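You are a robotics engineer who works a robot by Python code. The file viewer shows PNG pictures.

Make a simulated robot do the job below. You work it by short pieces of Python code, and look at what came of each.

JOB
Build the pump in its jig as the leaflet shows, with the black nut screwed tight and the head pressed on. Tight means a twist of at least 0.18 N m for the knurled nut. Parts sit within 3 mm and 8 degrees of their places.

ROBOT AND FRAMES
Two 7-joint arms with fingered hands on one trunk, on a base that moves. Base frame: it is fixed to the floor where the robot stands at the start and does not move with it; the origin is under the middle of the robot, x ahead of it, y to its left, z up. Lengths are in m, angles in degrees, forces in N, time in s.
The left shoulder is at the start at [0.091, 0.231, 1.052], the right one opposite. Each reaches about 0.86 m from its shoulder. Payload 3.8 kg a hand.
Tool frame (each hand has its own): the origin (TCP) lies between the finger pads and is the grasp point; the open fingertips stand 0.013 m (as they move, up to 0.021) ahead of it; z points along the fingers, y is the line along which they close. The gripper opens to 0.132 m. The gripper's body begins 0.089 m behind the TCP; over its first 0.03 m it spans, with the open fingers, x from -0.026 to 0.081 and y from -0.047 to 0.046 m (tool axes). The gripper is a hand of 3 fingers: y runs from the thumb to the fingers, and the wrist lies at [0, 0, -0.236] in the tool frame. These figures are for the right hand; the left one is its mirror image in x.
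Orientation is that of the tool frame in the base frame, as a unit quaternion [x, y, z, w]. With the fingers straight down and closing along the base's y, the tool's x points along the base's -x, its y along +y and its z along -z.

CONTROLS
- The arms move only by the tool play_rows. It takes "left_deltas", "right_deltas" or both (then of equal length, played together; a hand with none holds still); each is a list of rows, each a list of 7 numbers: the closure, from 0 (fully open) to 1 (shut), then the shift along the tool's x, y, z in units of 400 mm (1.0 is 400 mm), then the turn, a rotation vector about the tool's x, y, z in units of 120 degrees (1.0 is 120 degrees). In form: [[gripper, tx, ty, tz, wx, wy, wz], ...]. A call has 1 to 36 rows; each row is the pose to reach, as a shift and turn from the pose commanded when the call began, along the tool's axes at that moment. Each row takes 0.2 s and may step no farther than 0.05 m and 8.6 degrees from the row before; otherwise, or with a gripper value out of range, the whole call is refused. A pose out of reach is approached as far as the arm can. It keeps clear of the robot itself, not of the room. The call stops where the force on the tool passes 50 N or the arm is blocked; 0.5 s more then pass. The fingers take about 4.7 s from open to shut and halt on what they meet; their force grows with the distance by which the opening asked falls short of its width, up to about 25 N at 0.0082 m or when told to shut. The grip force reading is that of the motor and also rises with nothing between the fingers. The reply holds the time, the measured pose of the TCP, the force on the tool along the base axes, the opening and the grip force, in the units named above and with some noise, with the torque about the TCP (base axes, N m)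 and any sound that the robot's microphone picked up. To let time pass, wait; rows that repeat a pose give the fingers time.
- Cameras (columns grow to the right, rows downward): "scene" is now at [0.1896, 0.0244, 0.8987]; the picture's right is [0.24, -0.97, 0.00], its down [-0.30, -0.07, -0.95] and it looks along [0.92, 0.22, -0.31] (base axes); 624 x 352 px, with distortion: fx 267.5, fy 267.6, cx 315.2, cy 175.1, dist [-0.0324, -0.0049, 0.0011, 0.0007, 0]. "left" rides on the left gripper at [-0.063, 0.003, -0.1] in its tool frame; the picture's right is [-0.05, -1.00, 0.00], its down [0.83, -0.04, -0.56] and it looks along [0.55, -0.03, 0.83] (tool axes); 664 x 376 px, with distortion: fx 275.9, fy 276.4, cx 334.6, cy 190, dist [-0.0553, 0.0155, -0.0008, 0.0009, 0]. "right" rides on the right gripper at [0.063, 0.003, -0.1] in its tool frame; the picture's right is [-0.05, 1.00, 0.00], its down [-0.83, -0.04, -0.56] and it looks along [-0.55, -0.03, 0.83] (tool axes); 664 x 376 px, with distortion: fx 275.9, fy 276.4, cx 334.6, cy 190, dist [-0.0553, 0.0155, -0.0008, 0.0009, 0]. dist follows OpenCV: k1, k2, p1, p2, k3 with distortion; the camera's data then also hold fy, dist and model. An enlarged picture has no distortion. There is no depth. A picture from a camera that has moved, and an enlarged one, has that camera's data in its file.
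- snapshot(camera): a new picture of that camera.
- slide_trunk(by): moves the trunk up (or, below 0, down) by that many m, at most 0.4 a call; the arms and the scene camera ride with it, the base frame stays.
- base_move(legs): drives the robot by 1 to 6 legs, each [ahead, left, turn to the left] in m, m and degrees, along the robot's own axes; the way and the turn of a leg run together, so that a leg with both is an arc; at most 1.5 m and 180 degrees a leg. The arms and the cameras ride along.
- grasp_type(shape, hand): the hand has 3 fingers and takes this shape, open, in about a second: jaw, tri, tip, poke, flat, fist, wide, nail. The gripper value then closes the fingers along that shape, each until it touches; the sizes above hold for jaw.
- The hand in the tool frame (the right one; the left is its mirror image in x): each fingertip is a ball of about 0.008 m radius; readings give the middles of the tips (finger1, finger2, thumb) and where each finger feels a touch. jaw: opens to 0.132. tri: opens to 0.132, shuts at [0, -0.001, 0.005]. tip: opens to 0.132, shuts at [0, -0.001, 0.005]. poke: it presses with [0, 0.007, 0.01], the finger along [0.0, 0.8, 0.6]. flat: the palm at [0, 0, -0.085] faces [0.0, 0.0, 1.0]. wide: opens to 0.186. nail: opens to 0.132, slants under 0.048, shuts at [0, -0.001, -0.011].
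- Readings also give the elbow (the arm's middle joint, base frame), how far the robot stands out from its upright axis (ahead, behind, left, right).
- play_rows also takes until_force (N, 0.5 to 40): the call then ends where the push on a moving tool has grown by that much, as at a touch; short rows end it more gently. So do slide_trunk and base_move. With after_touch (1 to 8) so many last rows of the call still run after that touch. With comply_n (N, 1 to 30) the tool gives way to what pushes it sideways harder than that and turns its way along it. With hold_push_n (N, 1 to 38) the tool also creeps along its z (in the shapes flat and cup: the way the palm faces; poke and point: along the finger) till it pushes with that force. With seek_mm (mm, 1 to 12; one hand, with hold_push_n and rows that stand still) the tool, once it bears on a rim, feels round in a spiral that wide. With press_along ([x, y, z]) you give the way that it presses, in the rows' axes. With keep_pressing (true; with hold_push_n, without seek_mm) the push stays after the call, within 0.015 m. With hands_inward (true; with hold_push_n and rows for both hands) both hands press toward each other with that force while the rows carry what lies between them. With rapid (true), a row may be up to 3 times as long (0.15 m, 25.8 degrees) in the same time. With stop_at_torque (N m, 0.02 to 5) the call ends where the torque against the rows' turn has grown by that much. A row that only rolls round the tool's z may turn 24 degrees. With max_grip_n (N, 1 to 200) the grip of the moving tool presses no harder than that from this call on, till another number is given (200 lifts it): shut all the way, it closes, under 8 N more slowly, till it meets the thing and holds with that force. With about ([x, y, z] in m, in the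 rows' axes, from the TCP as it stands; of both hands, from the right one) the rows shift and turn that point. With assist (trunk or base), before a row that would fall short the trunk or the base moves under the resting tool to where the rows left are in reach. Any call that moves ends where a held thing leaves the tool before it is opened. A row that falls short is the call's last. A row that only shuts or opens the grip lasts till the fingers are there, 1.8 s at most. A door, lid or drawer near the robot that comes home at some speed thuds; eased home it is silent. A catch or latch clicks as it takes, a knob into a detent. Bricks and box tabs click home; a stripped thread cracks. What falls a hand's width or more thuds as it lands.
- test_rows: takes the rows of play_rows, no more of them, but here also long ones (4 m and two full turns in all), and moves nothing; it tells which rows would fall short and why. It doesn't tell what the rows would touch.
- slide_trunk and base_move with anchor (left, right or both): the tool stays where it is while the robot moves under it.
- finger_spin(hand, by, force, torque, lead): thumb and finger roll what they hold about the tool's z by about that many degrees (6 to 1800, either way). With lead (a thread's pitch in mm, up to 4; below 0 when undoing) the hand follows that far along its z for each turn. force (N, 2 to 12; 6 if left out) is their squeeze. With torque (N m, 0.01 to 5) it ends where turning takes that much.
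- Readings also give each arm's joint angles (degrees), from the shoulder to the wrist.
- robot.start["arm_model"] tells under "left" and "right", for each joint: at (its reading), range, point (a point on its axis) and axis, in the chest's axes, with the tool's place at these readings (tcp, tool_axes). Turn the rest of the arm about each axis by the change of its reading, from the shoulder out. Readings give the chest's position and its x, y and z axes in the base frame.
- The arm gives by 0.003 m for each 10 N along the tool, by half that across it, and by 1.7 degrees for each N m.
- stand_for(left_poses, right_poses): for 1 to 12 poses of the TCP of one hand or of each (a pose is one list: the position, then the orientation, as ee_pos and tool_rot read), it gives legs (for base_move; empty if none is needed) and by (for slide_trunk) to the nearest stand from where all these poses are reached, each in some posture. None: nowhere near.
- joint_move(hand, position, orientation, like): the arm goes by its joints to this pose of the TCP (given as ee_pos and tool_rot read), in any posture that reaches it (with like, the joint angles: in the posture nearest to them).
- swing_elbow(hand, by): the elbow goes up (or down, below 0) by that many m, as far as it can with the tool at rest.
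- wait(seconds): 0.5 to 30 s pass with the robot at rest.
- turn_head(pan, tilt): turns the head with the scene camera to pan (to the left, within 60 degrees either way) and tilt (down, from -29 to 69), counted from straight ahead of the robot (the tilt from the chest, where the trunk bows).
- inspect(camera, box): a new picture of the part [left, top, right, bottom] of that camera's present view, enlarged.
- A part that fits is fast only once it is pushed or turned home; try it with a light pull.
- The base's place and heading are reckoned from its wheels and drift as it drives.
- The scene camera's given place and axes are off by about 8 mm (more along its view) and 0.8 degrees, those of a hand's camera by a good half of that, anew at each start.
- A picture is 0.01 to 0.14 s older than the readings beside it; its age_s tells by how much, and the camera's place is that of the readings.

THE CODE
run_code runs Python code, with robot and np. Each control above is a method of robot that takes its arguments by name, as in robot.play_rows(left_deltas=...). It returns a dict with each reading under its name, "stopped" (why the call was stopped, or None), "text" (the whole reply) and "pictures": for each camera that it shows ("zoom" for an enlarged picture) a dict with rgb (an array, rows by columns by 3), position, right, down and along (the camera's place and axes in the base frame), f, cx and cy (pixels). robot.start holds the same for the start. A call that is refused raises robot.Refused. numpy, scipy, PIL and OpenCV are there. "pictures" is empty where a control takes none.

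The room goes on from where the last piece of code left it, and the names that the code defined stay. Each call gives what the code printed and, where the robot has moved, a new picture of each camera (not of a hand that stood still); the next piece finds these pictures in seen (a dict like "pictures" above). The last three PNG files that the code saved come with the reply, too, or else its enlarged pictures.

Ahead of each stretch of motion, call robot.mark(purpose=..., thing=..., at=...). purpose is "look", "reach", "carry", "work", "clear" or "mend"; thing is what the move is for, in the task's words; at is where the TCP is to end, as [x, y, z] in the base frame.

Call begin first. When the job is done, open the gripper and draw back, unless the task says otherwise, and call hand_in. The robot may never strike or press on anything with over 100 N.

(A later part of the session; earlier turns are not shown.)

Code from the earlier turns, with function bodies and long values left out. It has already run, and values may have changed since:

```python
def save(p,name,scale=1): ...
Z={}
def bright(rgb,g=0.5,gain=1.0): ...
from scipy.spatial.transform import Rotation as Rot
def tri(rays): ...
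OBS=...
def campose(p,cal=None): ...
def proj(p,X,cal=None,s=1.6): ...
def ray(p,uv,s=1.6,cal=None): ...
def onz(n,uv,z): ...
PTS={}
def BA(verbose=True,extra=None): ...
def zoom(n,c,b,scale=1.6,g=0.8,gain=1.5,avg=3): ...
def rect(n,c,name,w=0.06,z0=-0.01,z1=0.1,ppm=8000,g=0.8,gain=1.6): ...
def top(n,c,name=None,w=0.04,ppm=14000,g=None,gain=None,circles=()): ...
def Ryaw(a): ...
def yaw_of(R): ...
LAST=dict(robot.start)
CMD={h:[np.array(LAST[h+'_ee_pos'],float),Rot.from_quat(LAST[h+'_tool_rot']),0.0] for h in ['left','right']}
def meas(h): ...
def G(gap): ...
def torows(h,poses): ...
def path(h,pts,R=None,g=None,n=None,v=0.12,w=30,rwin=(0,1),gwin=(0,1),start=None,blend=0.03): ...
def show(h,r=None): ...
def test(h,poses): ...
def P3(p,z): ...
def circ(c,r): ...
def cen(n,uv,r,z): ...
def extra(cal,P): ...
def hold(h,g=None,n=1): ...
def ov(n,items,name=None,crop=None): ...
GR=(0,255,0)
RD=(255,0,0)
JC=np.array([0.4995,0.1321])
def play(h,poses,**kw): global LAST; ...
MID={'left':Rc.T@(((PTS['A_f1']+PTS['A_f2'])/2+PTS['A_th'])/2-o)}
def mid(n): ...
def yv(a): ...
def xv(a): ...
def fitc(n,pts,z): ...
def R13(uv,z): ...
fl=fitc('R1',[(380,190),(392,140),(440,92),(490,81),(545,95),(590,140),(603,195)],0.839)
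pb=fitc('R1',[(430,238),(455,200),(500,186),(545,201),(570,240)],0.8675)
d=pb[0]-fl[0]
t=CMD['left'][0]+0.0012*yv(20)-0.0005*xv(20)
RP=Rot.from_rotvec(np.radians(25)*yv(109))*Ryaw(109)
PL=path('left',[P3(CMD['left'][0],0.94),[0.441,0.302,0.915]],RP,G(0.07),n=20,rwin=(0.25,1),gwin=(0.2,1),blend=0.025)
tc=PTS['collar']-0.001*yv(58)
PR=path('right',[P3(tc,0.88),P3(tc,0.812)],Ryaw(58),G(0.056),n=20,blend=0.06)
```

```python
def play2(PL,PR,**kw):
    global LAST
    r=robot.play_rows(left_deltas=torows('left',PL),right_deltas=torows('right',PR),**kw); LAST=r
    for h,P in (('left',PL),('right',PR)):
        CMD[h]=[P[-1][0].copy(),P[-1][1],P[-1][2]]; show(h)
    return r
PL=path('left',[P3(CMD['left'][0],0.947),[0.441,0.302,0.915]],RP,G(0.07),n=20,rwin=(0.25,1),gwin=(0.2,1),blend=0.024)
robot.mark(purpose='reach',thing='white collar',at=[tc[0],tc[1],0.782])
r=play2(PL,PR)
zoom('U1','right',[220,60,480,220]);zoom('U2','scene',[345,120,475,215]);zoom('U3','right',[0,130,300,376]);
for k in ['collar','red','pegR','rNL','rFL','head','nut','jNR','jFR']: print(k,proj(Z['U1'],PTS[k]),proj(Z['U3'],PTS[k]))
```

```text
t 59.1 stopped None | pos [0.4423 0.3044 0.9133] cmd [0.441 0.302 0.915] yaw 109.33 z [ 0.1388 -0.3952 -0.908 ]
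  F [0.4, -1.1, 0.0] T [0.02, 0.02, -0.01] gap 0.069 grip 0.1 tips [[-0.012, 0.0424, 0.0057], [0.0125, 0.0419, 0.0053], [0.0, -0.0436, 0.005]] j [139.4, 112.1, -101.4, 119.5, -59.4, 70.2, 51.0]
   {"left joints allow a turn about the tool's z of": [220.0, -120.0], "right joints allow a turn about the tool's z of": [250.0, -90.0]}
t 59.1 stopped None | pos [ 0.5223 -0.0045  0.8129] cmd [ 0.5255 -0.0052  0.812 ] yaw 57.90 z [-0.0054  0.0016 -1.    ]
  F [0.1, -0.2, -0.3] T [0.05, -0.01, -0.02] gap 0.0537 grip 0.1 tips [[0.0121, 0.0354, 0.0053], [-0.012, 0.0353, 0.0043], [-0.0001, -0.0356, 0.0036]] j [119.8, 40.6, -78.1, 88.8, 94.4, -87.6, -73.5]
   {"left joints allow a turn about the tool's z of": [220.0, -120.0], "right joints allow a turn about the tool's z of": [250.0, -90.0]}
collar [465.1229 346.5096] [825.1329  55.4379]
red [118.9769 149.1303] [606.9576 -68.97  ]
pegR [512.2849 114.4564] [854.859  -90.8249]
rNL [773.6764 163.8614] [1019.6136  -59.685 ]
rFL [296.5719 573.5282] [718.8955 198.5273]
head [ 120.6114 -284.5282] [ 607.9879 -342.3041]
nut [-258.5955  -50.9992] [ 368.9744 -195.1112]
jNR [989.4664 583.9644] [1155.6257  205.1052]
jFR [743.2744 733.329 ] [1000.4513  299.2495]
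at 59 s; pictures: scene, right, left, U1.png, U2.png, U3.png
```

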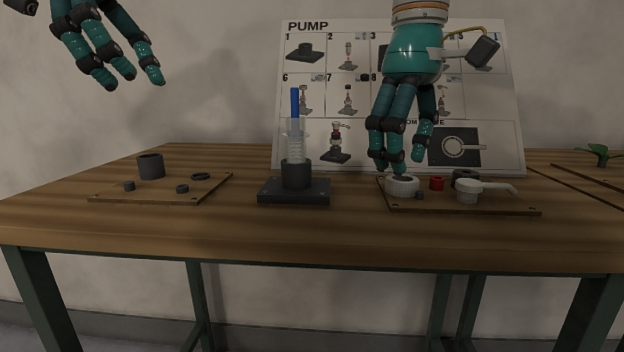

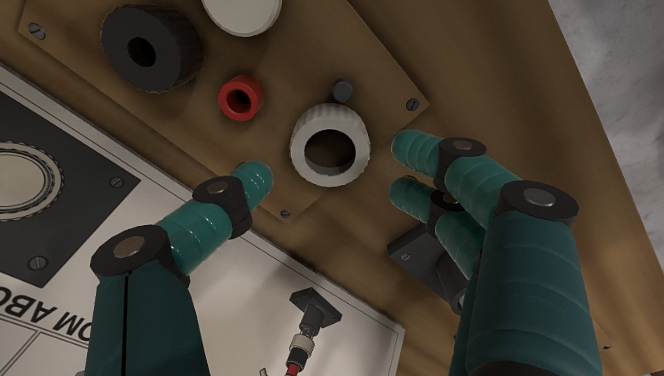

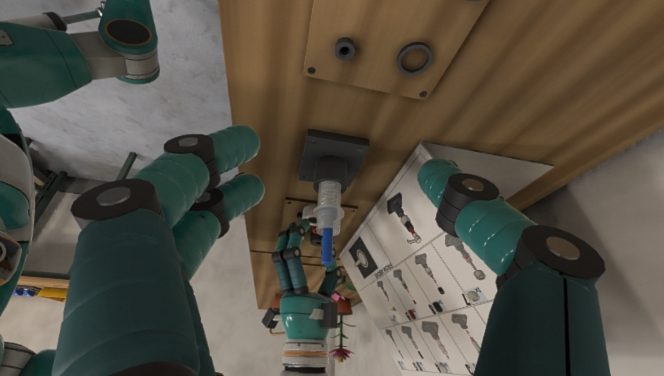

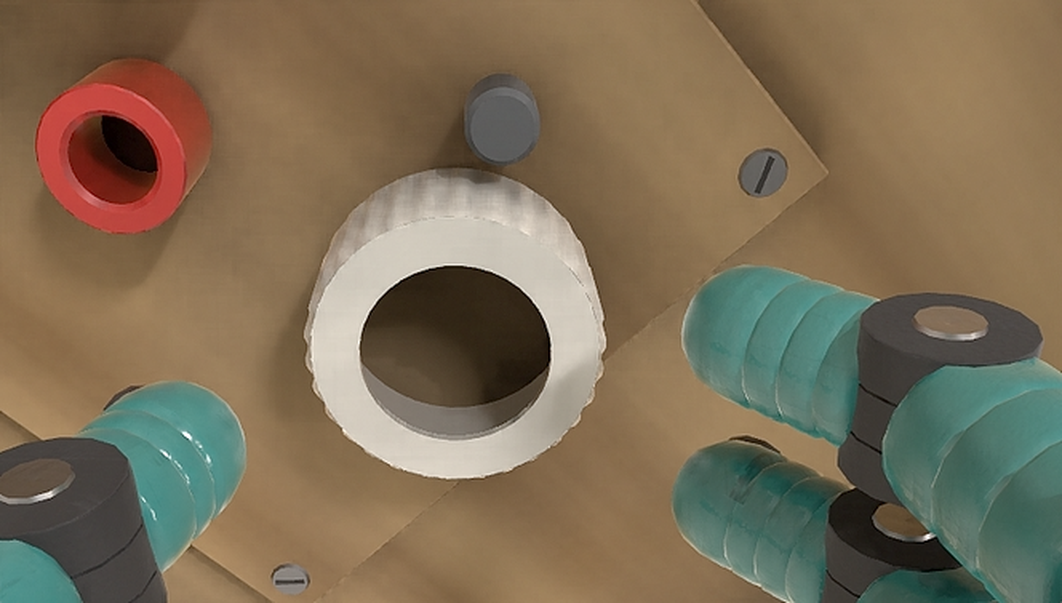

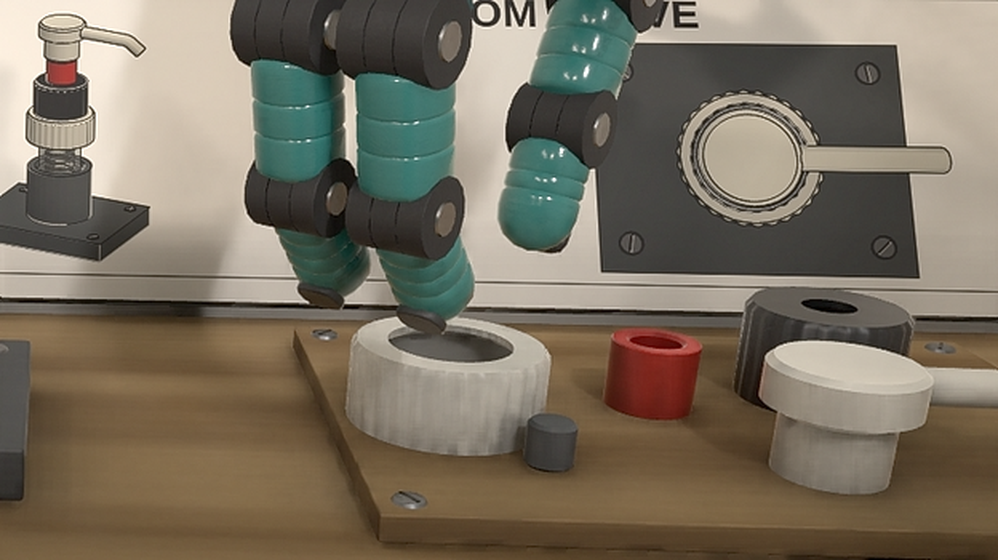

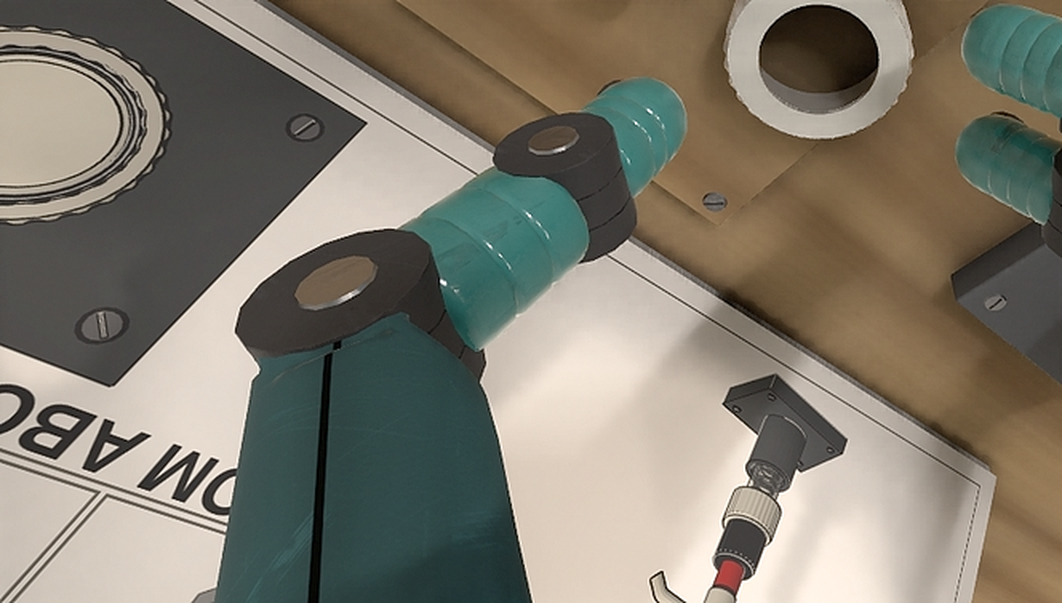

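```python
OBS['collar']['U1']=cen('U1',(455.5,353),0.0133,0.7828);OBS['red']['U1']=cen('U1',(112.5,158),0.0092,0.7804);OBS['pegR']['U1']=(502,128);OBS['rNL']['U1']=(763,172.5);OBS['rFL']['U1']=(290.5,579);OBS['jFR']['U3']=(995,303)
OBS['lNR']['E1']=(379.5,431);OBS['lNL']['K1']=(223,490.5)
OBS['jNL']['R3']=(141.5,297);OBS['jNR']['R3']=(784,448)
BA(extra=extra)
f1=tri([ray(Z['U1'],(739,323)),ray(Z['U2'],(430,283))]);f2=tri([ray(Z['U1'],(724,493)),ray(Z['U2'],(330,260))]);th=tri([ray(Z['U1'],(186,441)),ray(Z['U2'],(537,213))])
m=((f1[0]+f2[0])/2+th[0])/2;print(f1,f2,th,m,sep='\n')
o,Rc=campose(Z['U1']);MID['right']=Rc.T@(m-o)
cc=onz('U1',OBS['collar']['U1'],0.7828);print(cc,(cc-m)@xv(58),(cc-m)@yv(58))
```

```text
scene [-7.5611  7.3853 -8.6248] [0.0567 0.0022 0.0296] sd [0.8354 1.3014 0.5263]
left [-2.997   1.6834  2.666 ] [ 0.3293 -0.0179  0.117 ] sd [0.7183 0.7191 0.811 ]
right [2.4821 0.3264 0.2298] [ 0.0324 -0.0709  0.2003] sd [0.6571 0.7605 0.9283]
jNL [0.4672 0.1643 0.7712] sd [0.4 0.5 0.8] {'h': 0.2, 'm': 0.2, 'n': 0.0, 'C3': 0.2, 'R3': 0.2}
jNR [0.4789 0.0932 0.7712] sd [0.4 0.6 0.8] {'h': 0.1, 'm': 0.4, 'n': 0.2, 'C3': 0.2, 'R3': 0.2}
jFL [0.5205 0.1731 0.7712] sd [0.5 0.6 0.8] {'h': 0.1, 'n': 0.1, 'C3': 0.1}
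jFR [0.5322 0.102  0.7713] sd [0.5 0.6 0.8] {'h': 0.1, 'm': 0.1, 'C3': 0.2, 'U3': 0.3}
lNL [0.4155 0.3811 0.7651] sd [0.5 0.6 0.8] {'g': 0.2, 'k': 0.2, 'l': 0.2, 'K1': 0.2}
lNR [0.4375 0.2467 0.7651] sd [0.5 0.5 0.8] {'g': 0.1, 'k': 0.2, 'l': 0.2, 'A1': 0.3, 'E1': 0.3}
rNL [0.4771 0.0057 0.7651] sd [0.5 0.6 0.8] {'i': 0.1, 'j': 0.1, 'o': 0.1, 'C4': 0.1, 'U1': 0.2}
rNR [ 0.5023 -0.1481  0.7651] sd [0.6 0.7 0.8] {'i': 0.2, 'j': 0.1, 'C4': 0.1}
rFL [0.5818 0.023  0.7651] sd [0.5 0.6 0.8] {'i': 0.1, 'j': 0.1, 'C4': 0.1, 'U1': 0.1}
rFR [ 0.6071 -0.1311  0.7651] sd [0.6 0.8 0.8] {'i': 0.3, 'j': 0.1, 'C4': 0.1}
ball [0.4557 0.2781 0.7771] sd [0.5 0.5 0.9] {'g': 0.4, 'k': 0.4, 'l': 0.2, 'A1': 0.1}
pist [0.5119 0.291  0.8261] sd [0.8 0.9 0.9] {'g': 0.3, 'k': 0.2}
pegL [0.4432 0.3529 0.7762] sd [0.5 0.6 0.8] {'g': 0.1, 'k': 0.1, 'l': 0.3, 'A3': 0.4}
pegR [ 0.5032 -0.0235  0.7741] sd [0.5 0.6 0.9] {'i': 0.0, 'j': 0.2, 'o': 0.1, 'U1': 0.1}
red [ 0.5457 -0.0503  0.7806] sd [0.5 0.7 0.9] {'i': 0.1, 'j': 0.1, 'C4': 0.2, 'U1': 0.2}
nut [ 0.5607 -0.0893  0.7874] sd [0.6 0.7 0.9] {'i': 0.1, 'j': 0.1, 'C4': 0.1}
collar [ 0.5252 -0.0033  0.7831] sd [0.5 0.6 0.9] {'i': 0.0, 'j': 0.3, 'C4': 0.2, 'U1': 0.1}
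head [ 0.5117 -0.0795  0.7893] sd [0.8 0.7 1. ] {'i': 0.1, 'j': 0.1}
body [0.499  0.3682 0.8546] sd [0.6 0.7 0.8] {'g': 0.2, 'k': 0.9, 'A3': 0.4}
spring [0.4611 0.3105 0.7995] sd [0.5 0.5 0.8] {'g': 0.1, 'k': 0.0, 'l': 0.1, 'A1': 0.2}
jig [0.5001 0.1331 0.8044] sd [0.5 0.7 0.9] {'h': 0.2, 'n': 0.2}
lFR [0.5422 0.2642 0.7652] sd [0.6 0.6 0.8] {'g': 0.1, 'A1': 0.1}
A_f1 [0.486  0.3967 0.8845] sd [0.5 0.7 0.8] {'A1': 0.2, 'A2': 0.1}
A_f2 [0.4683 0.3816 0.8843] sd [0.6 0.7 0.8] {'A1': 0.3, 'A2': 0.2}
A_th [0.5184 0.3418 0.8851] sd [0.6 0.8 0.8] {'A1': 0.4, 'A2': 0.3}
(array([0.4899, 0.0039, 0.806 ]), [np.float64(1.0), np.float64(1.0)])
(array([0.5021, 0.0236, 0.8062]), [np.float64(0.9), np.float64(0.9)])
(array([ 0.551 , -0.0223,  0.8078]), [np.float64(0.4), np.float64(0.4)])
[ 0.5235 -0.0043  0.8069]
[ 0.5253 -0.0032  0.7828] 0.0019491485531187307 -0.0009743045499009725
at 59 s; pictures: none, as the robot has not moved
```

```python
JC=np.mean([PTS[k] for k in ['jNL','jNR','jFL','jFR']],0)[:2];print(JC)
t=CMD['right'][0]+[0.0026,0.0002,0]
robot.mark(purpose='reach',thing='white collar',at=[t[0],t[1],0.783])
r=play('right',path('right',[P3(t,0.803),P3(t,0.7828)],None,G(0.049),n=6,blend=0.004),until_force=3)
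if not r['stopped']:
    r=play('right',hold('right',1.0),max_grip_n=8)
zoom('V1','right',[240,100,440,230]);zoom('V2','scene',[355,145,460,215]);print(mid('V1'))
```

```text
[0.4997 0.1331]
t 60.8 stopped None | pos [ 0.5275 -0.0033  0.7826] cmd [ 0.5281 -0.005   0.7828] yaw 57.90 z [-0.0037  0.0025 -1.    ]
  F [0.8, 1.0, 0.3] T [0.01, 0.02, 0.02] gap 0.0492 grip 0.1 tips [[0.0119, 0.0338, 0.0054], [-0.0126, 0.0329, 0.0047], [0.0, -0.0324, 0.0044]] j [117.0, 39.4, -79.2, 87.8, 91.8, -85.4, -74.0]
   {"right joints allow a turn about the tool's z of": [240.0, -90.0]}
t 62.0 stopped None | pos [ 0.5275 -0.0033  0.7828] cmd [ 0.5281 -0.005   0.7828] yaw 58.00 z [-0.0037  0.0025 -1.    ]
  F [-0.6, -0.2, 0.2] T [-0.01, 0.0, 0.0] gap 0.0361 grip 8.4 tips [[0.0117, 0.027, 0.0052], [-0.0114, 0.0255, 0.0053], [-0.0008, -0.026, 0.0042]] j [117.0, 39.4, -79.2, 87.9, 91.8, -85.4, -74.0]
   {'left_mean force': [-0.16, -0.11, 0.22], 'right_mean force': [0.1, -0.01, 0.09], 'right_touch': [[0.011, 0.0211, 0.0047], [-0.0084, 0.02, 0.0054], [-0.0001, -0.0198, 0.0044]], "right joints allow a turn about the tool's z of": [240.0, -90.0]}
[ 0.5251 -0.0036  0.777 ]
at 62 s; pictures: scene, right, V1.png, V2.png
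```

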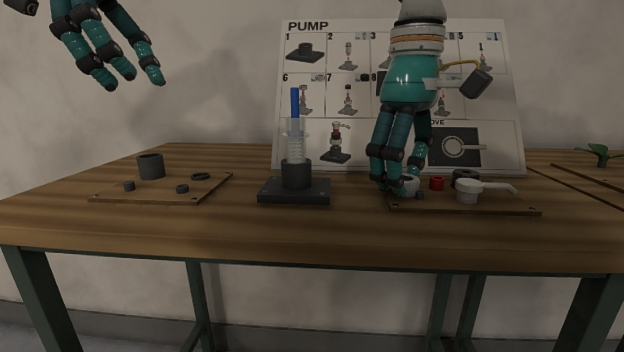

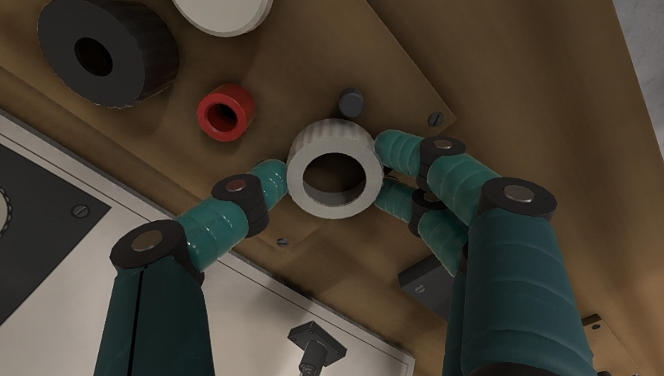

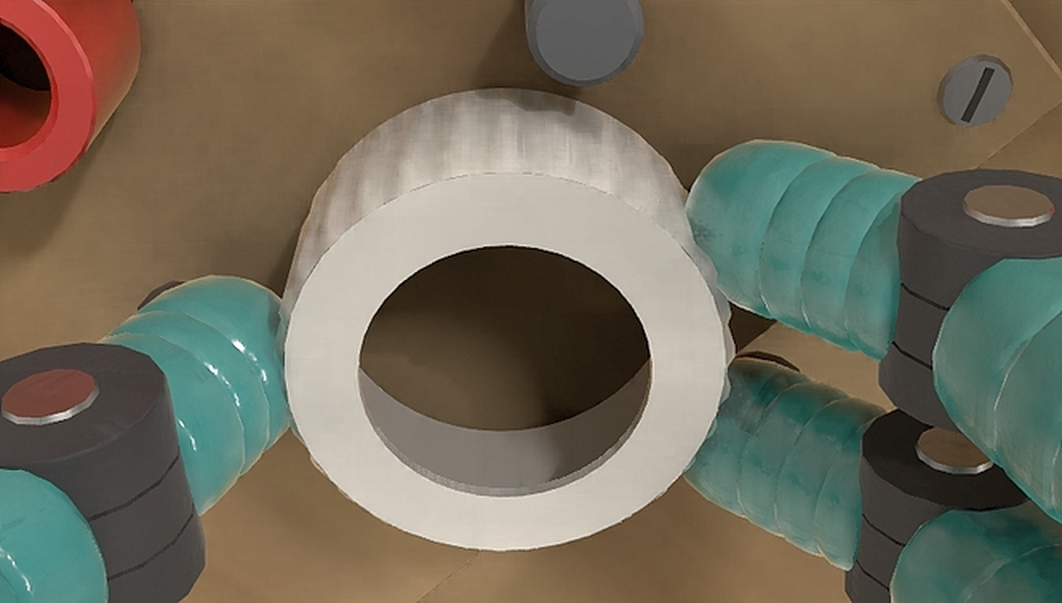

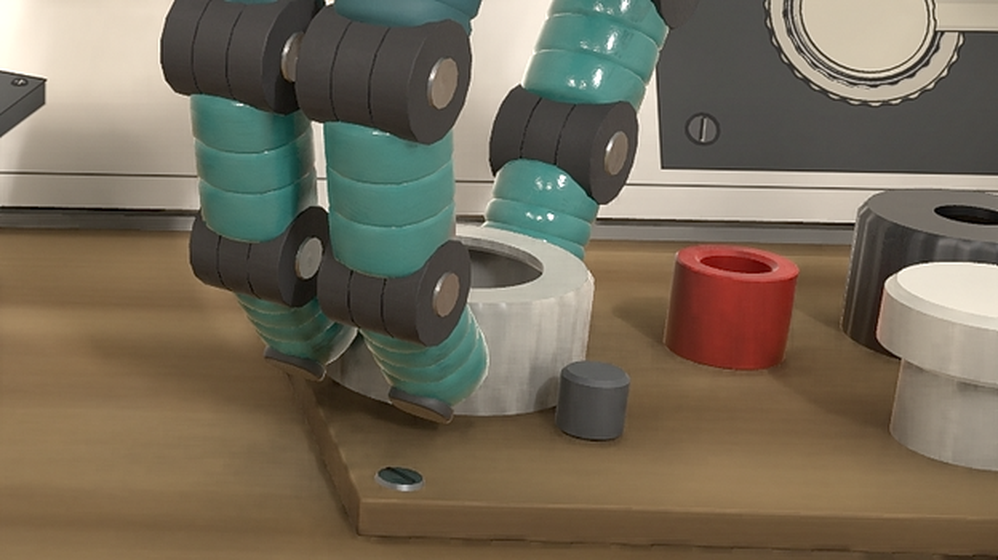

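```python
t=np.array([0.5022,0.1311,0])
robot.mark(purpose='carry',thing='white collar',at=[t[0],t[1],0.841])
c=CMD['right'][0]
r=play('right',path('right',[P3(c,0.945),P3(t,0.945),P3(t,0.869)],Ryaw(45),v=0.085,rwin=(0.2,0.7),blend=[0.068,0.022]))
def side2(z0,z1,w=0.07,ppm=7500,name='r1.png',c=None):
    c=P3(JC,0) if c is None else c
    zm=(z0+z1)/2; ims=[]
    for cam in ['scene','left']:
        s=dict(robot.snapshot(camera=cam)['pictures'][cam]); s['cam']=cam
        q=proj(s,np.vstack([circ(P3(c,z0),w/2),circ(P3(c,z1),w/2)]),s=1)
        H,W=s['rgb'].shape[:2]
        zoom('_'+cam,cam,[max(0,q[:,0].min()-2),max(0,q[:,1].min()-2),min(W,q[:,0].max()+2),min(H,q[:,1].max()+2)])
        ims.append(rect('_'+cam,c,None,w,z0,z1,ppm))
    import os
    for cam in ['scene','left']: os.remove('_'+cam+'.png')
    save(np.hstack(ims),name)
zoom('W1','right',[260,110,410,230]);side2(0.81,0.90);print(mid('W1'))
```

```text
t 66.6 stopped None | pos [0.5011 0.1317 0.8682] cmd [0.5022 0.1311 0.869 ] yaw 44.92 z [-0.0011 -0.0026 -1.    ]
  F [-0.1, -0.4, 0.0] T [0.01, -0.02, 0.02] gap 0.036 grip 8.2 tips [[0.0119, 0.0257, 0.0052], [-0.0114, 0.0255, 0.0053], [-0.0008, -0.026, 0.0042]] j [130.1, 18.8, -76.6, 67.4, 98.5, -92.2, -57.9]
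   {'right_touch': [[0.0104, 0.0209, 0.0047], [-0.0075, 0.0207, 0.0052], [-0.0009, -0.0199, 0.004]], "right joints allow a turn about the tool's z of": [250.0, -110.0]}
[0.5002 0.1326 0.8627]
at 67 s; pictures: scene, right, W1.png, r1.png
```

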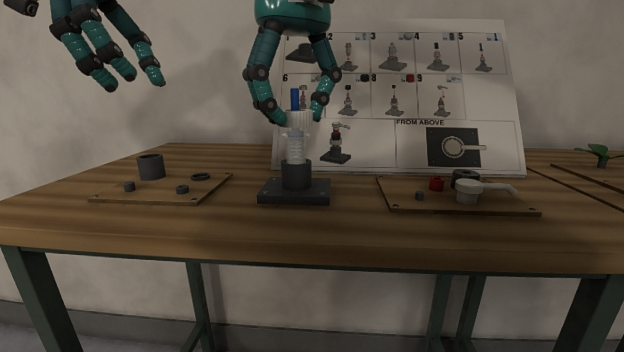

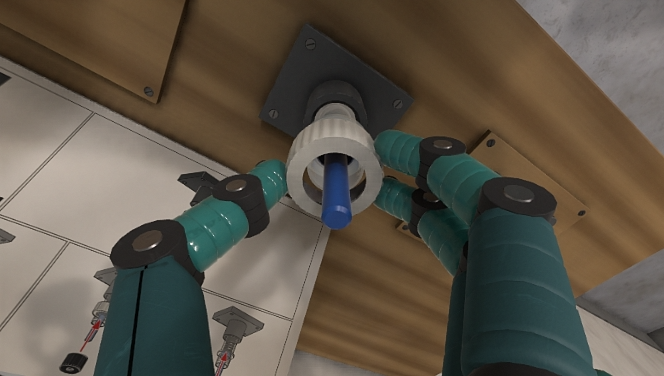

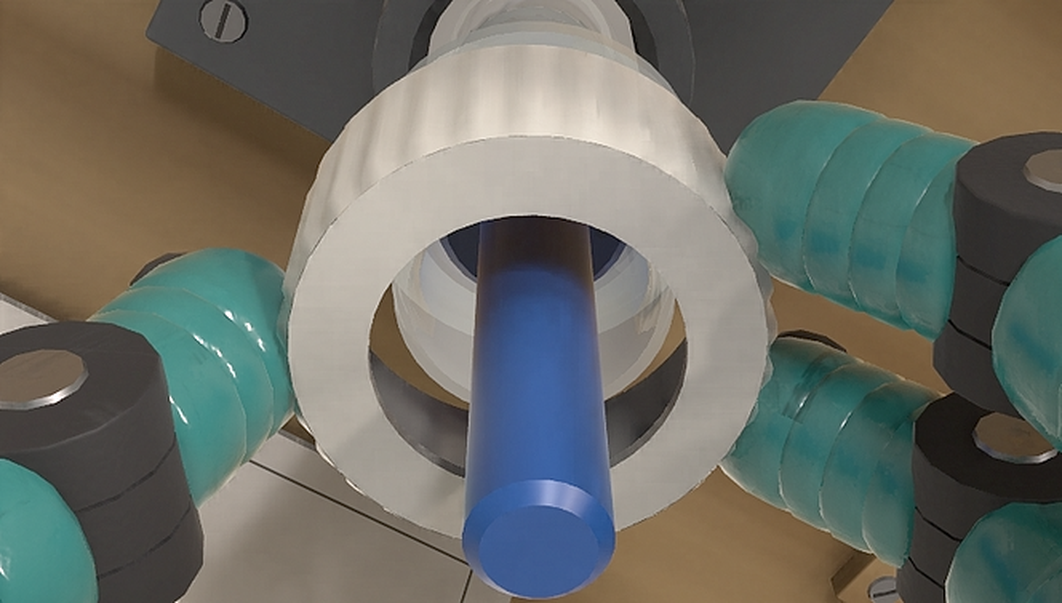

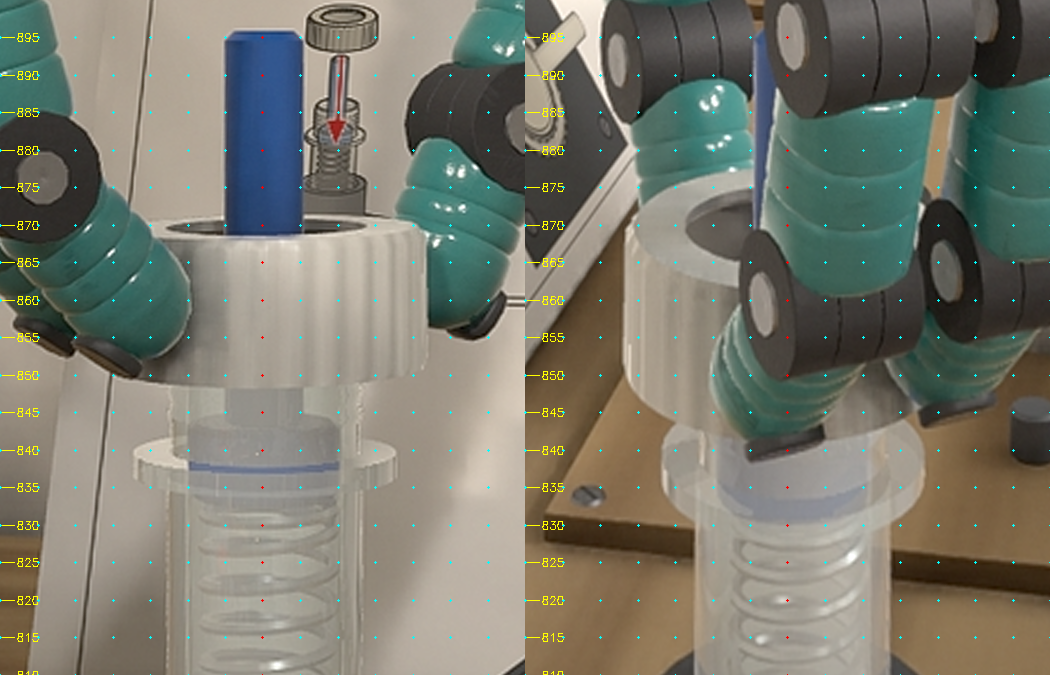

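```python
print(fitc('W1',[(393,290),(405,340),(440,385),(465,400),(610,396),(650,362),(674,305)],0.861),onz('W1',cen('W1',(529,352),0.0134,0.869),0.869))
t=CMD['right'][0]-0.0010*xv(19)
r=play('right',path('right',[P3(t,0.8675),P3(t,0.838)],n=9,blend=0.001),until_force=3)
zoom('X1','right',[260,110,410,230]);side2(0.81,0.90);print(mid('X1'))
```

```text
(array([0.498 , 0.133 , 0.0126]), np.float64(7.759374494449925e-05)) [0.4993 0.1336 0.869 ]
t 69.0 stopped stopped in row 9 (right hand): the force on the tool changed by as much as was asked; the commanded pose now lies on the row's line, as far along as the tool got | pos [0.5002 0.1317 0.8419] cmd [0.5013 0.1308 0.8419] yaw 44.67 z [-0.0008  0.0018 -1.    ]
  F [-0.1, -0.7, 1.1] T [0.02, -0.01, -0.02] gap 0.0359 grip 7.8 tips [[0.0119, 0.0257, 0.0052], [-0.0116, 0.0253, 0.005], [-0.0008, -0.026, 0.0042]] j [128.0, 18.7, -78.5, 68.9, 97.4, -89.3, -57.1]
   {'right_touch': [[0.0096, 0.0203, 0.005], [-0.008, 0.0199, 0.0058], [-0.0006, -0.0194, 0.0045]], "right joints allow a turn about the tool's z of": [230.0, -110.0], 'stopped in row 9 (right hand)': "the force on the tool changed by as much as was asked; the commanded pose now lies on the row's line, as far along as the tool got"}
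[0.4985 0.1326 0.8349]
at 69 s; pictures: scene, right, X1.png, r1.png
```

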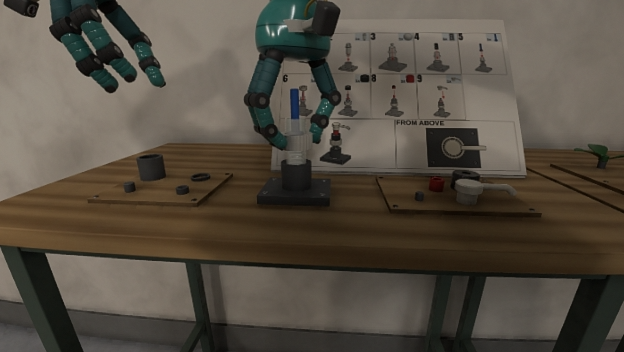

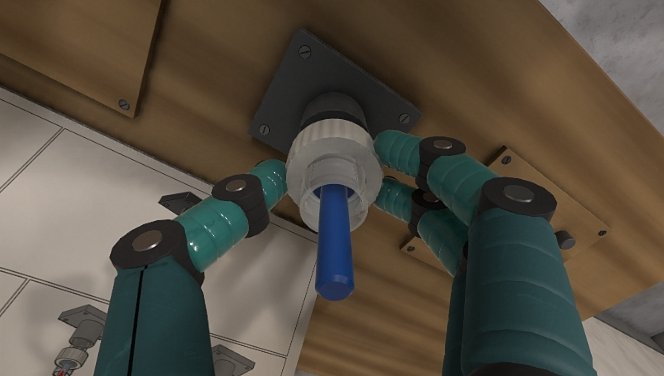

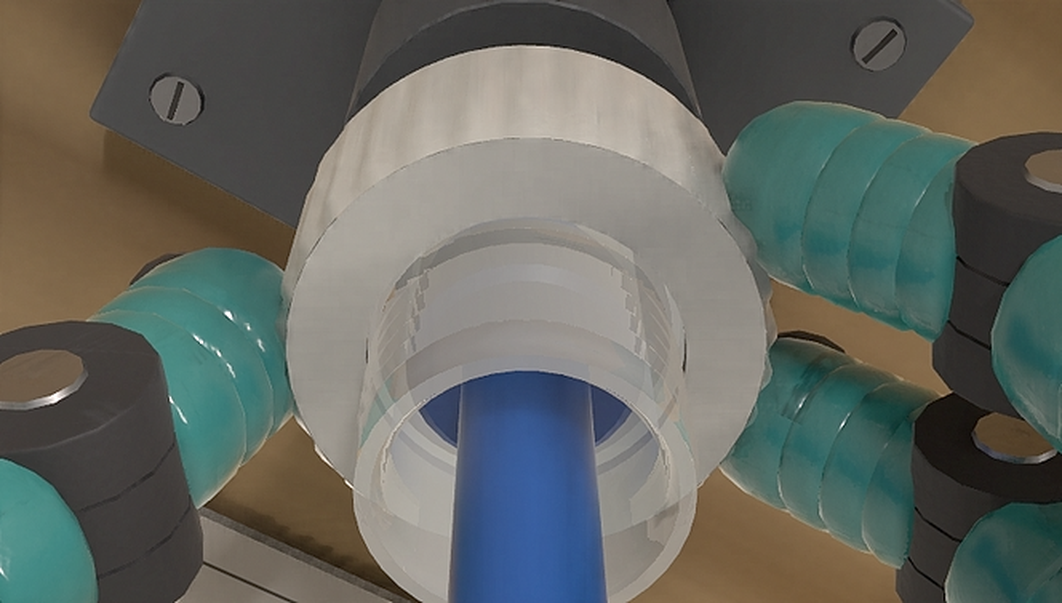

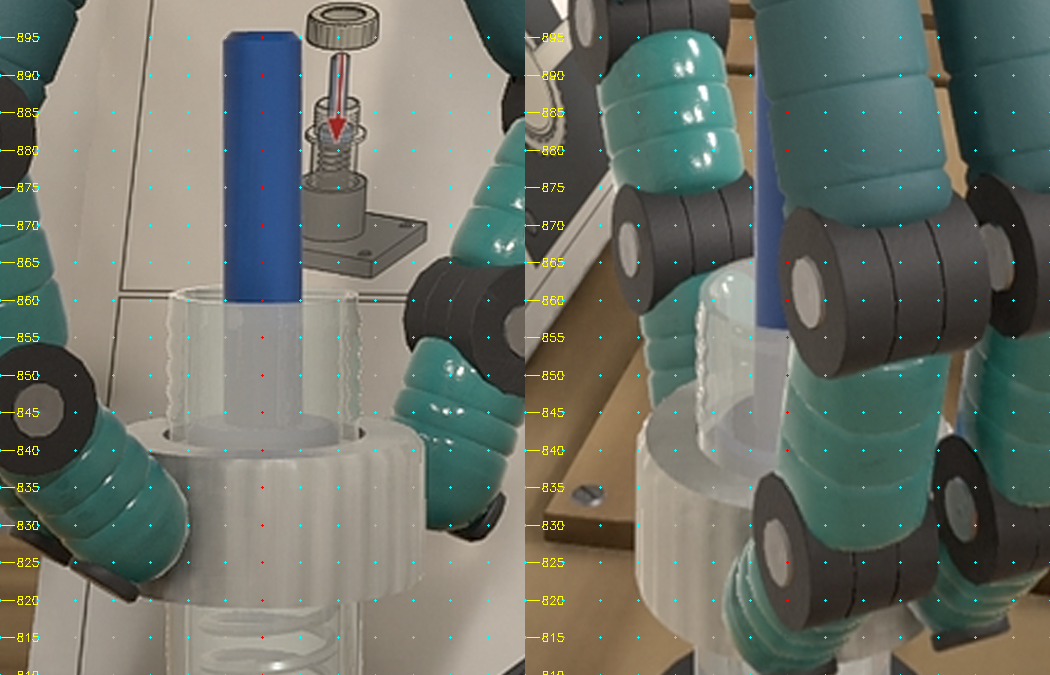

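```python
robot.mark(purpose='clear',thing='white collar',at=[0.5013,0.1308,0.92])
r=play('right',hold('right',G(0.052)))
t=PTS['nut']-0.0012*yv(-45)+[0.0022,-0.0012,0]
robot.mark(purpose='reach',thing='black nut',at=[t[0],t[1],0.785])
c=CMD['right'][0]
PR=path('right',[P3(c,0.945),P3(t,0.90),P3(t,0.815)],Ryaw(-45),G(0.046),v=0.10,rwin=(0.3,0.9),gwin=(0.5,0.9),blend=[0.03,0.05])
test('right',PR)
r=play('right',PR)
zoom('Y1','right',[220,60,480,220]);zoom('Y2','scene',[400,120,540,215]);print(mid('Y1'))
ov('Y1',[(P3(mid('Y1')+0.0012*yv(-45),0.7874),0.00575,GR),(P3(mid('Y1')+0.0012*yv(-45),0.7874),0.016,GR)],'o1.png');
```

```text
t 70.2 stopped None | pos [0.5002 0.1317 0.8415] cmd [0.5013 0.1308 0.8419] yaw 44.92 z [-0.0026  0.0011 -1.    ]
  F [-0.8, -0.3, -0.5] T [0.02, 0.03, 0.04] gap 0.0514 grip 0.0 tips [[0.0126, 0.0335, 0.0045], [-0.0121, 0.0344, 0.0048], [-0.0008, -0.0348, 0.0042]] j [128.0, 18.7, -78.6, 68.9, 97.4, -89.3, -57.1]
   {'left_mean force': [-0.12, -0.23, -0.05], 'right_mean force': [-0.13, -0.17, 0.3], "right joints allow a turn about the tool's z of": [230.0, -110.0]}
every row is in reach
right fingertips at the last pose, as now bent (base frame): [[0.576, -0.059, 0.808], [0.594, -0.075, 0.808], [0.537, -0.115, 0.809]]
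t 75.7 stopped None | pos [ 0.561  -0.0907  0.8113] cmd [ 0.562  -0.0913  0.815 ] yaw -45.03 z [-0.0037  0.0015 -1.    ]
  F [-0.5, 0.0, -0.4] T [-0.02, -0.01, 0.0] gap 0.0465 grip 0.1 tips [[0.0115, 0.0316, 0.0051], [-0.0118, 0.0312, 0.0058], [0.0004, -0.0322, 0.0043]] j [120.5, 51.5, -83.6, 88.3, 97.9, -83.8, 17.8]
   {"right joints allow a turn about the tool's z of": [150.0, -190.0]}
[ 0.5625 -0.0893  0.8075]
at 76 s; pictures: scene, right, Y1.png, Y2.png, o1.png
```

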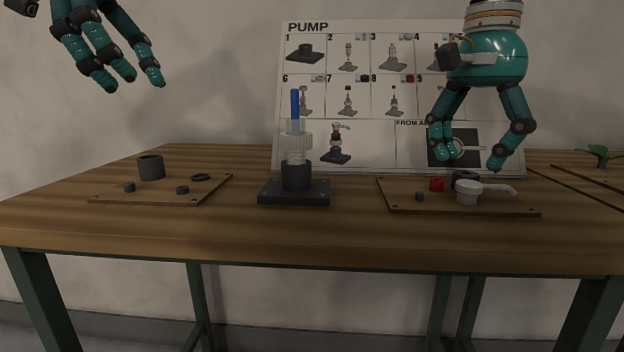

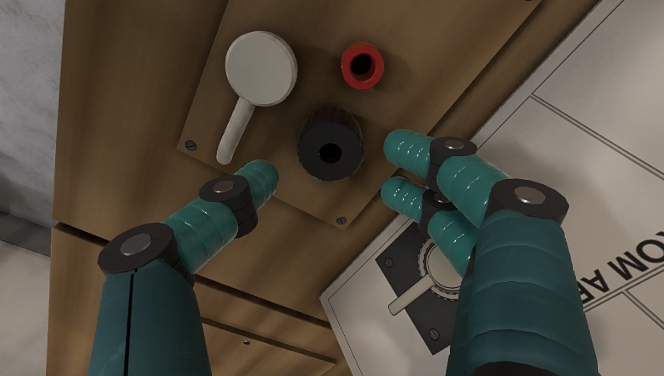

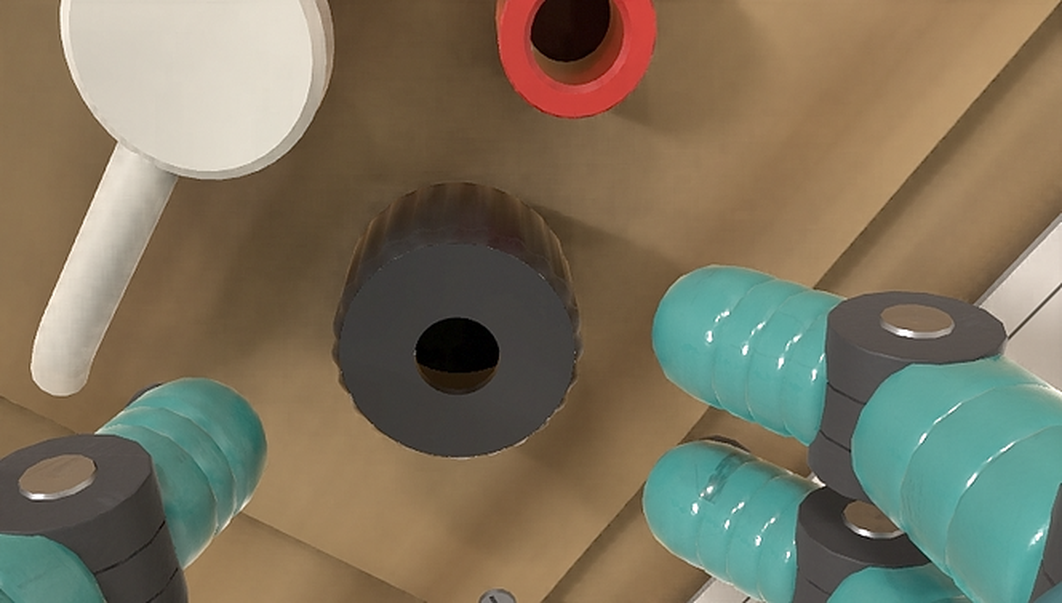

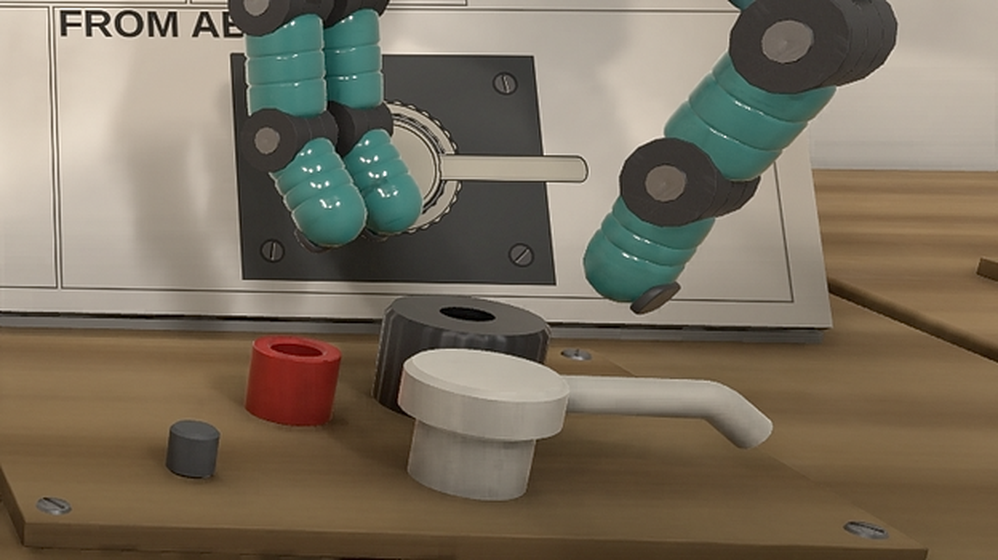

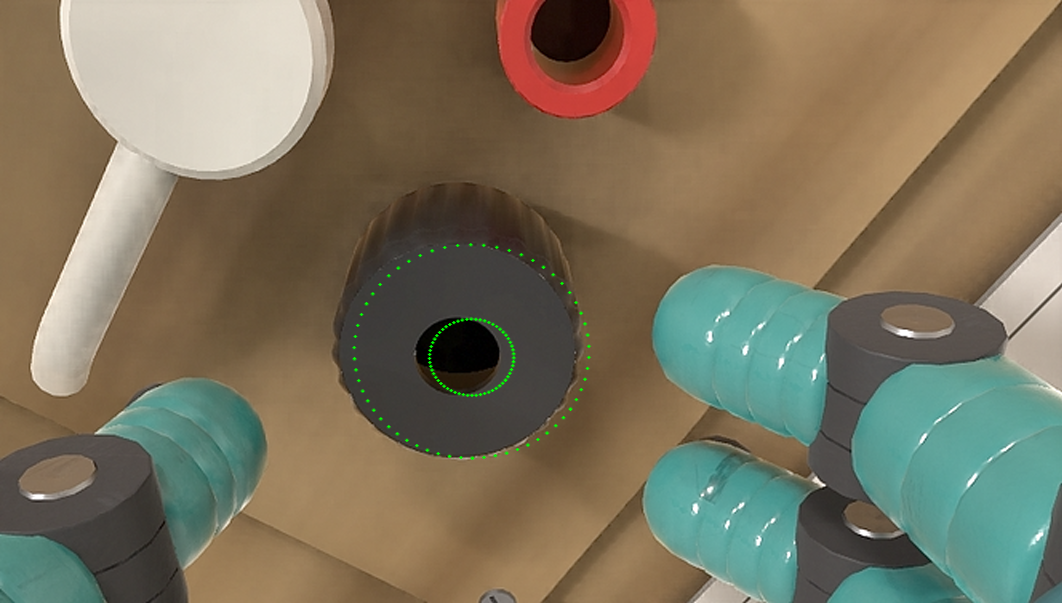

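```python
zoom('Y3','right',[170,20,400,180])
t=CMD['right'][0]-0.0018*yv(-45)
r=play('right',path('right',[P3(t,0.807),P3(t,0.7858)],None,G(0.041),n=6,blend=0.004),until_force=3)
if not r['stopped']:
    r=play('right',hold('right',1.0),max_grip_n=8)
zoom('Z1','right',[240,100,440,230]);zoom('Z2','scene',[415,145,520,215]);print(mid('Z1'))
```

```text
t 77.4 stopped None | pos [ 0.5591 -0.0923  0.7854] cmd [ 0.5607 -0.0926  0.7858] yaw -45.18 z [-0.0011  0.0026 -1.    ]
  F [0.0, -0.7, -0.1] T [-0.02, 0.03, 0.01] gap 0.0388 grip 0.1 tips [[0.0127, 0.0293, 0.0058], [-0.0117, 0.0285, 0.006], [0.0, -0.03, 0.0048]] j [117.8, 51.1, -84.3, 88.8, 95.6, -81.5, 18.3]
   {"right joints allow a turn about the tool's z of": [150.0, -190.0]}
t 78.9 stopped None | pos [ 0.559  -0.0922  0.7855] cmd [ 0.5607 -0.0926  0.7858] yaw -45.03 z [-0.0011  0.0026 -1.    ]
  F [0.9, 0.0, -0.3] T [0.0, 0.0, -0.01] gap 0.0267 grip 8.3 tips [[0.0121, 0.0221, 0.0058], [-0.0119, 0.0216, 0.0056], [0.0008, -0.0222, 0.0038]] j [117.8, 51.1, -84.3, 88.8, 95.6, -81.5, 18.3]
   {'left_mean force': [0.12, 0.04, 0.01], 'right_mean force': [0.12, 0.12, 0.07], 'right_touch': [[0.0086, 0.0167, 0.0052], [-0.0087, 0.0159, 0.005], [0.0004, -0.0149, 0.0032]], "right joints allow a turn about the tool's z of": [150.0, -190.0]}
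[ 0.5606 -0.0906  0.7799]
at 79 s; pictures: scene, right, Y3.png, Z1.png, Z2.png
```

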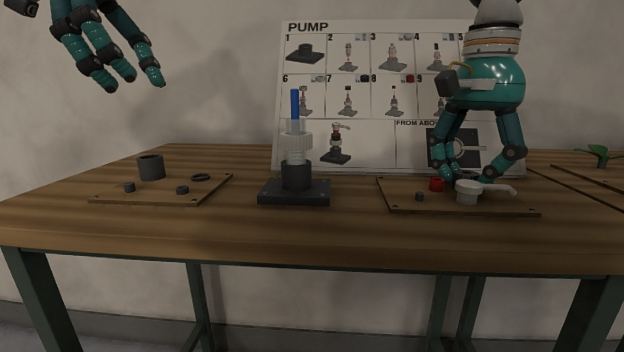

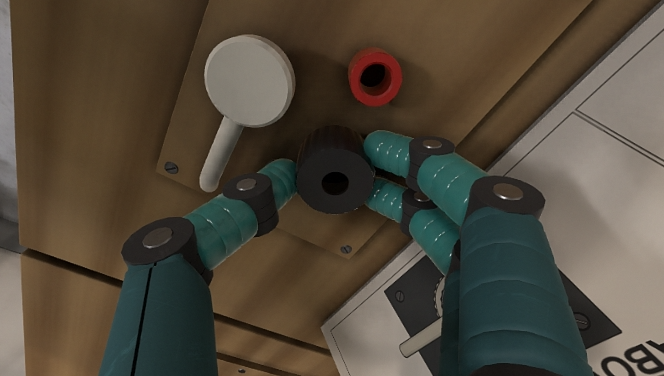

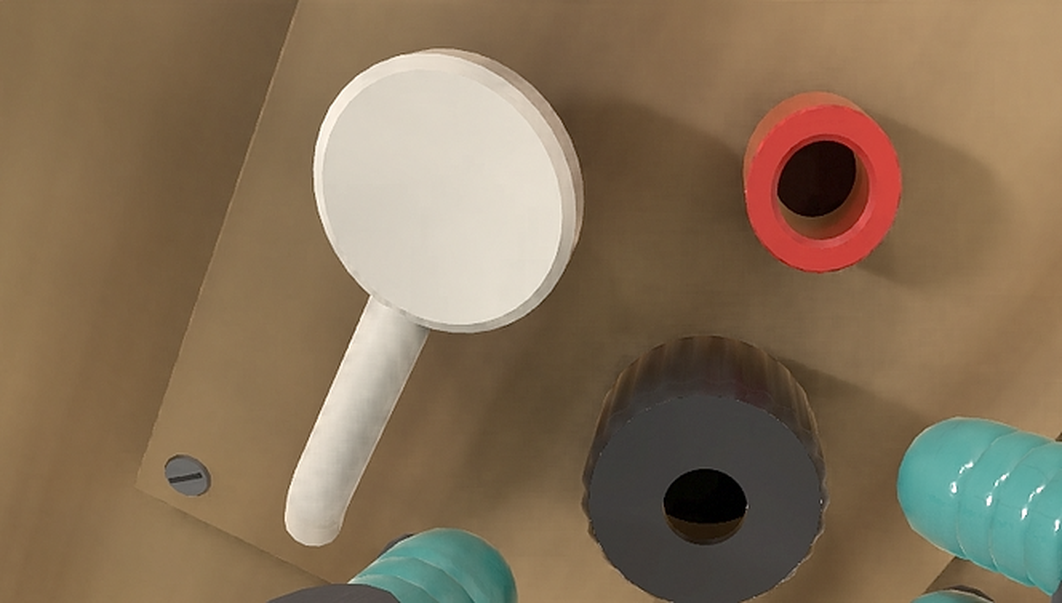

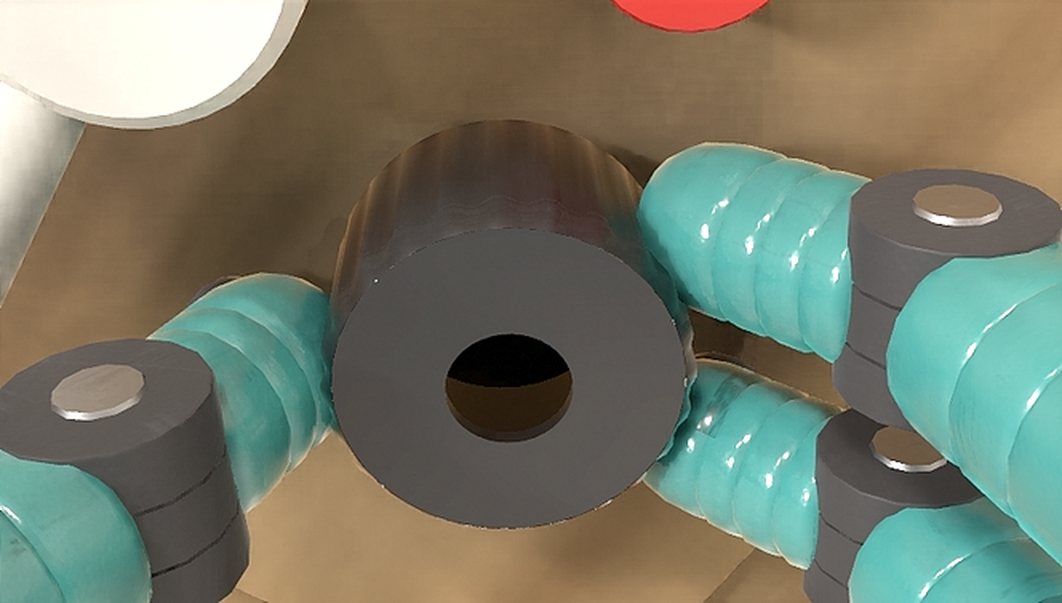

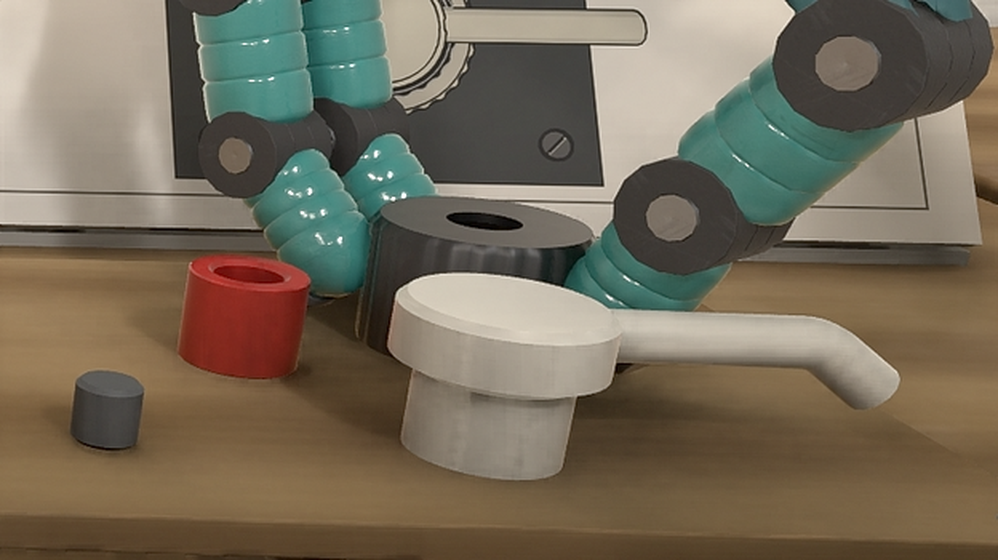

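```python
def ease(t,a=0.25):
    t=float(np.clip(t,0,1)); k=1/(1-a)
    return k*t*t/(2*a) if t<a else (1-k*(1-t)**2/(2*a) if t>1-a else k*(t-a/2))
def setyaw(P,y0,y1,w0,w1,a=0.12):
    n=len(P); return [(p,Ryaw(y0+(y1-y0)*ease(((i+1)/n-w0)/(w1-w0),a)),g) for i,(p,R,g) in enumerate(P)]
t=np.array([0.5014,0.1324,0]);c=CMD['right'][0]
PR=setyaw(path('right',[P3(c,0.945),P3(t,0.95),P3(t,0.903)],n=31,blend=[0.08,0.022]),-45,133,0.2,0.98)
test('right',PR)
robot.mark(purpose='carry',thing='black nut',at=[t[0],t[1],0.875])
r=play('right',PR)
zoom('a1','right',[260,110,410,230]);side2(0.84,0.93);print(mid('a1'))
```

```text
every row is in reach
right fingertips at the last pose, as now bent (base frame): [[0.493, 0.109, 0.896], [0.477, 0.128, 0.896], [0.517, 0.148, 0.897]]
t 85.6 stopped None | pos [0.5013 0.1328 0.9009] cmd [0.5014 0.1324 0.903 ] yaw 132.82 z [-0.0055  0.0024 -1.    ]
  F [-0.2, 0.4, -0.7] T [-0.05, 0.04, 0.02] gap 0.0267 grip 8.0 tips [[0.0121, 0.0221, 0.0058], [-0.0119, 0.0216, 0.0056], [0.0008, -0.0222, 0.0038]] j [130.9, 18.1, -71.4, 65.1, 97.1, -97.3, -146.5]
   {'right_touch': [[0.0092, 0.017, 0.0045], [-0.0082, 0.0161, 0.0047], [0.0003, -0.0151, 0.0044]], "right joints allow a turn about the tool's z of": [320.0, -20.0]}
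[0.5012 0.1322 0.8949]
at 86 s; pictures: scene, right, a1.png, r1.png
```

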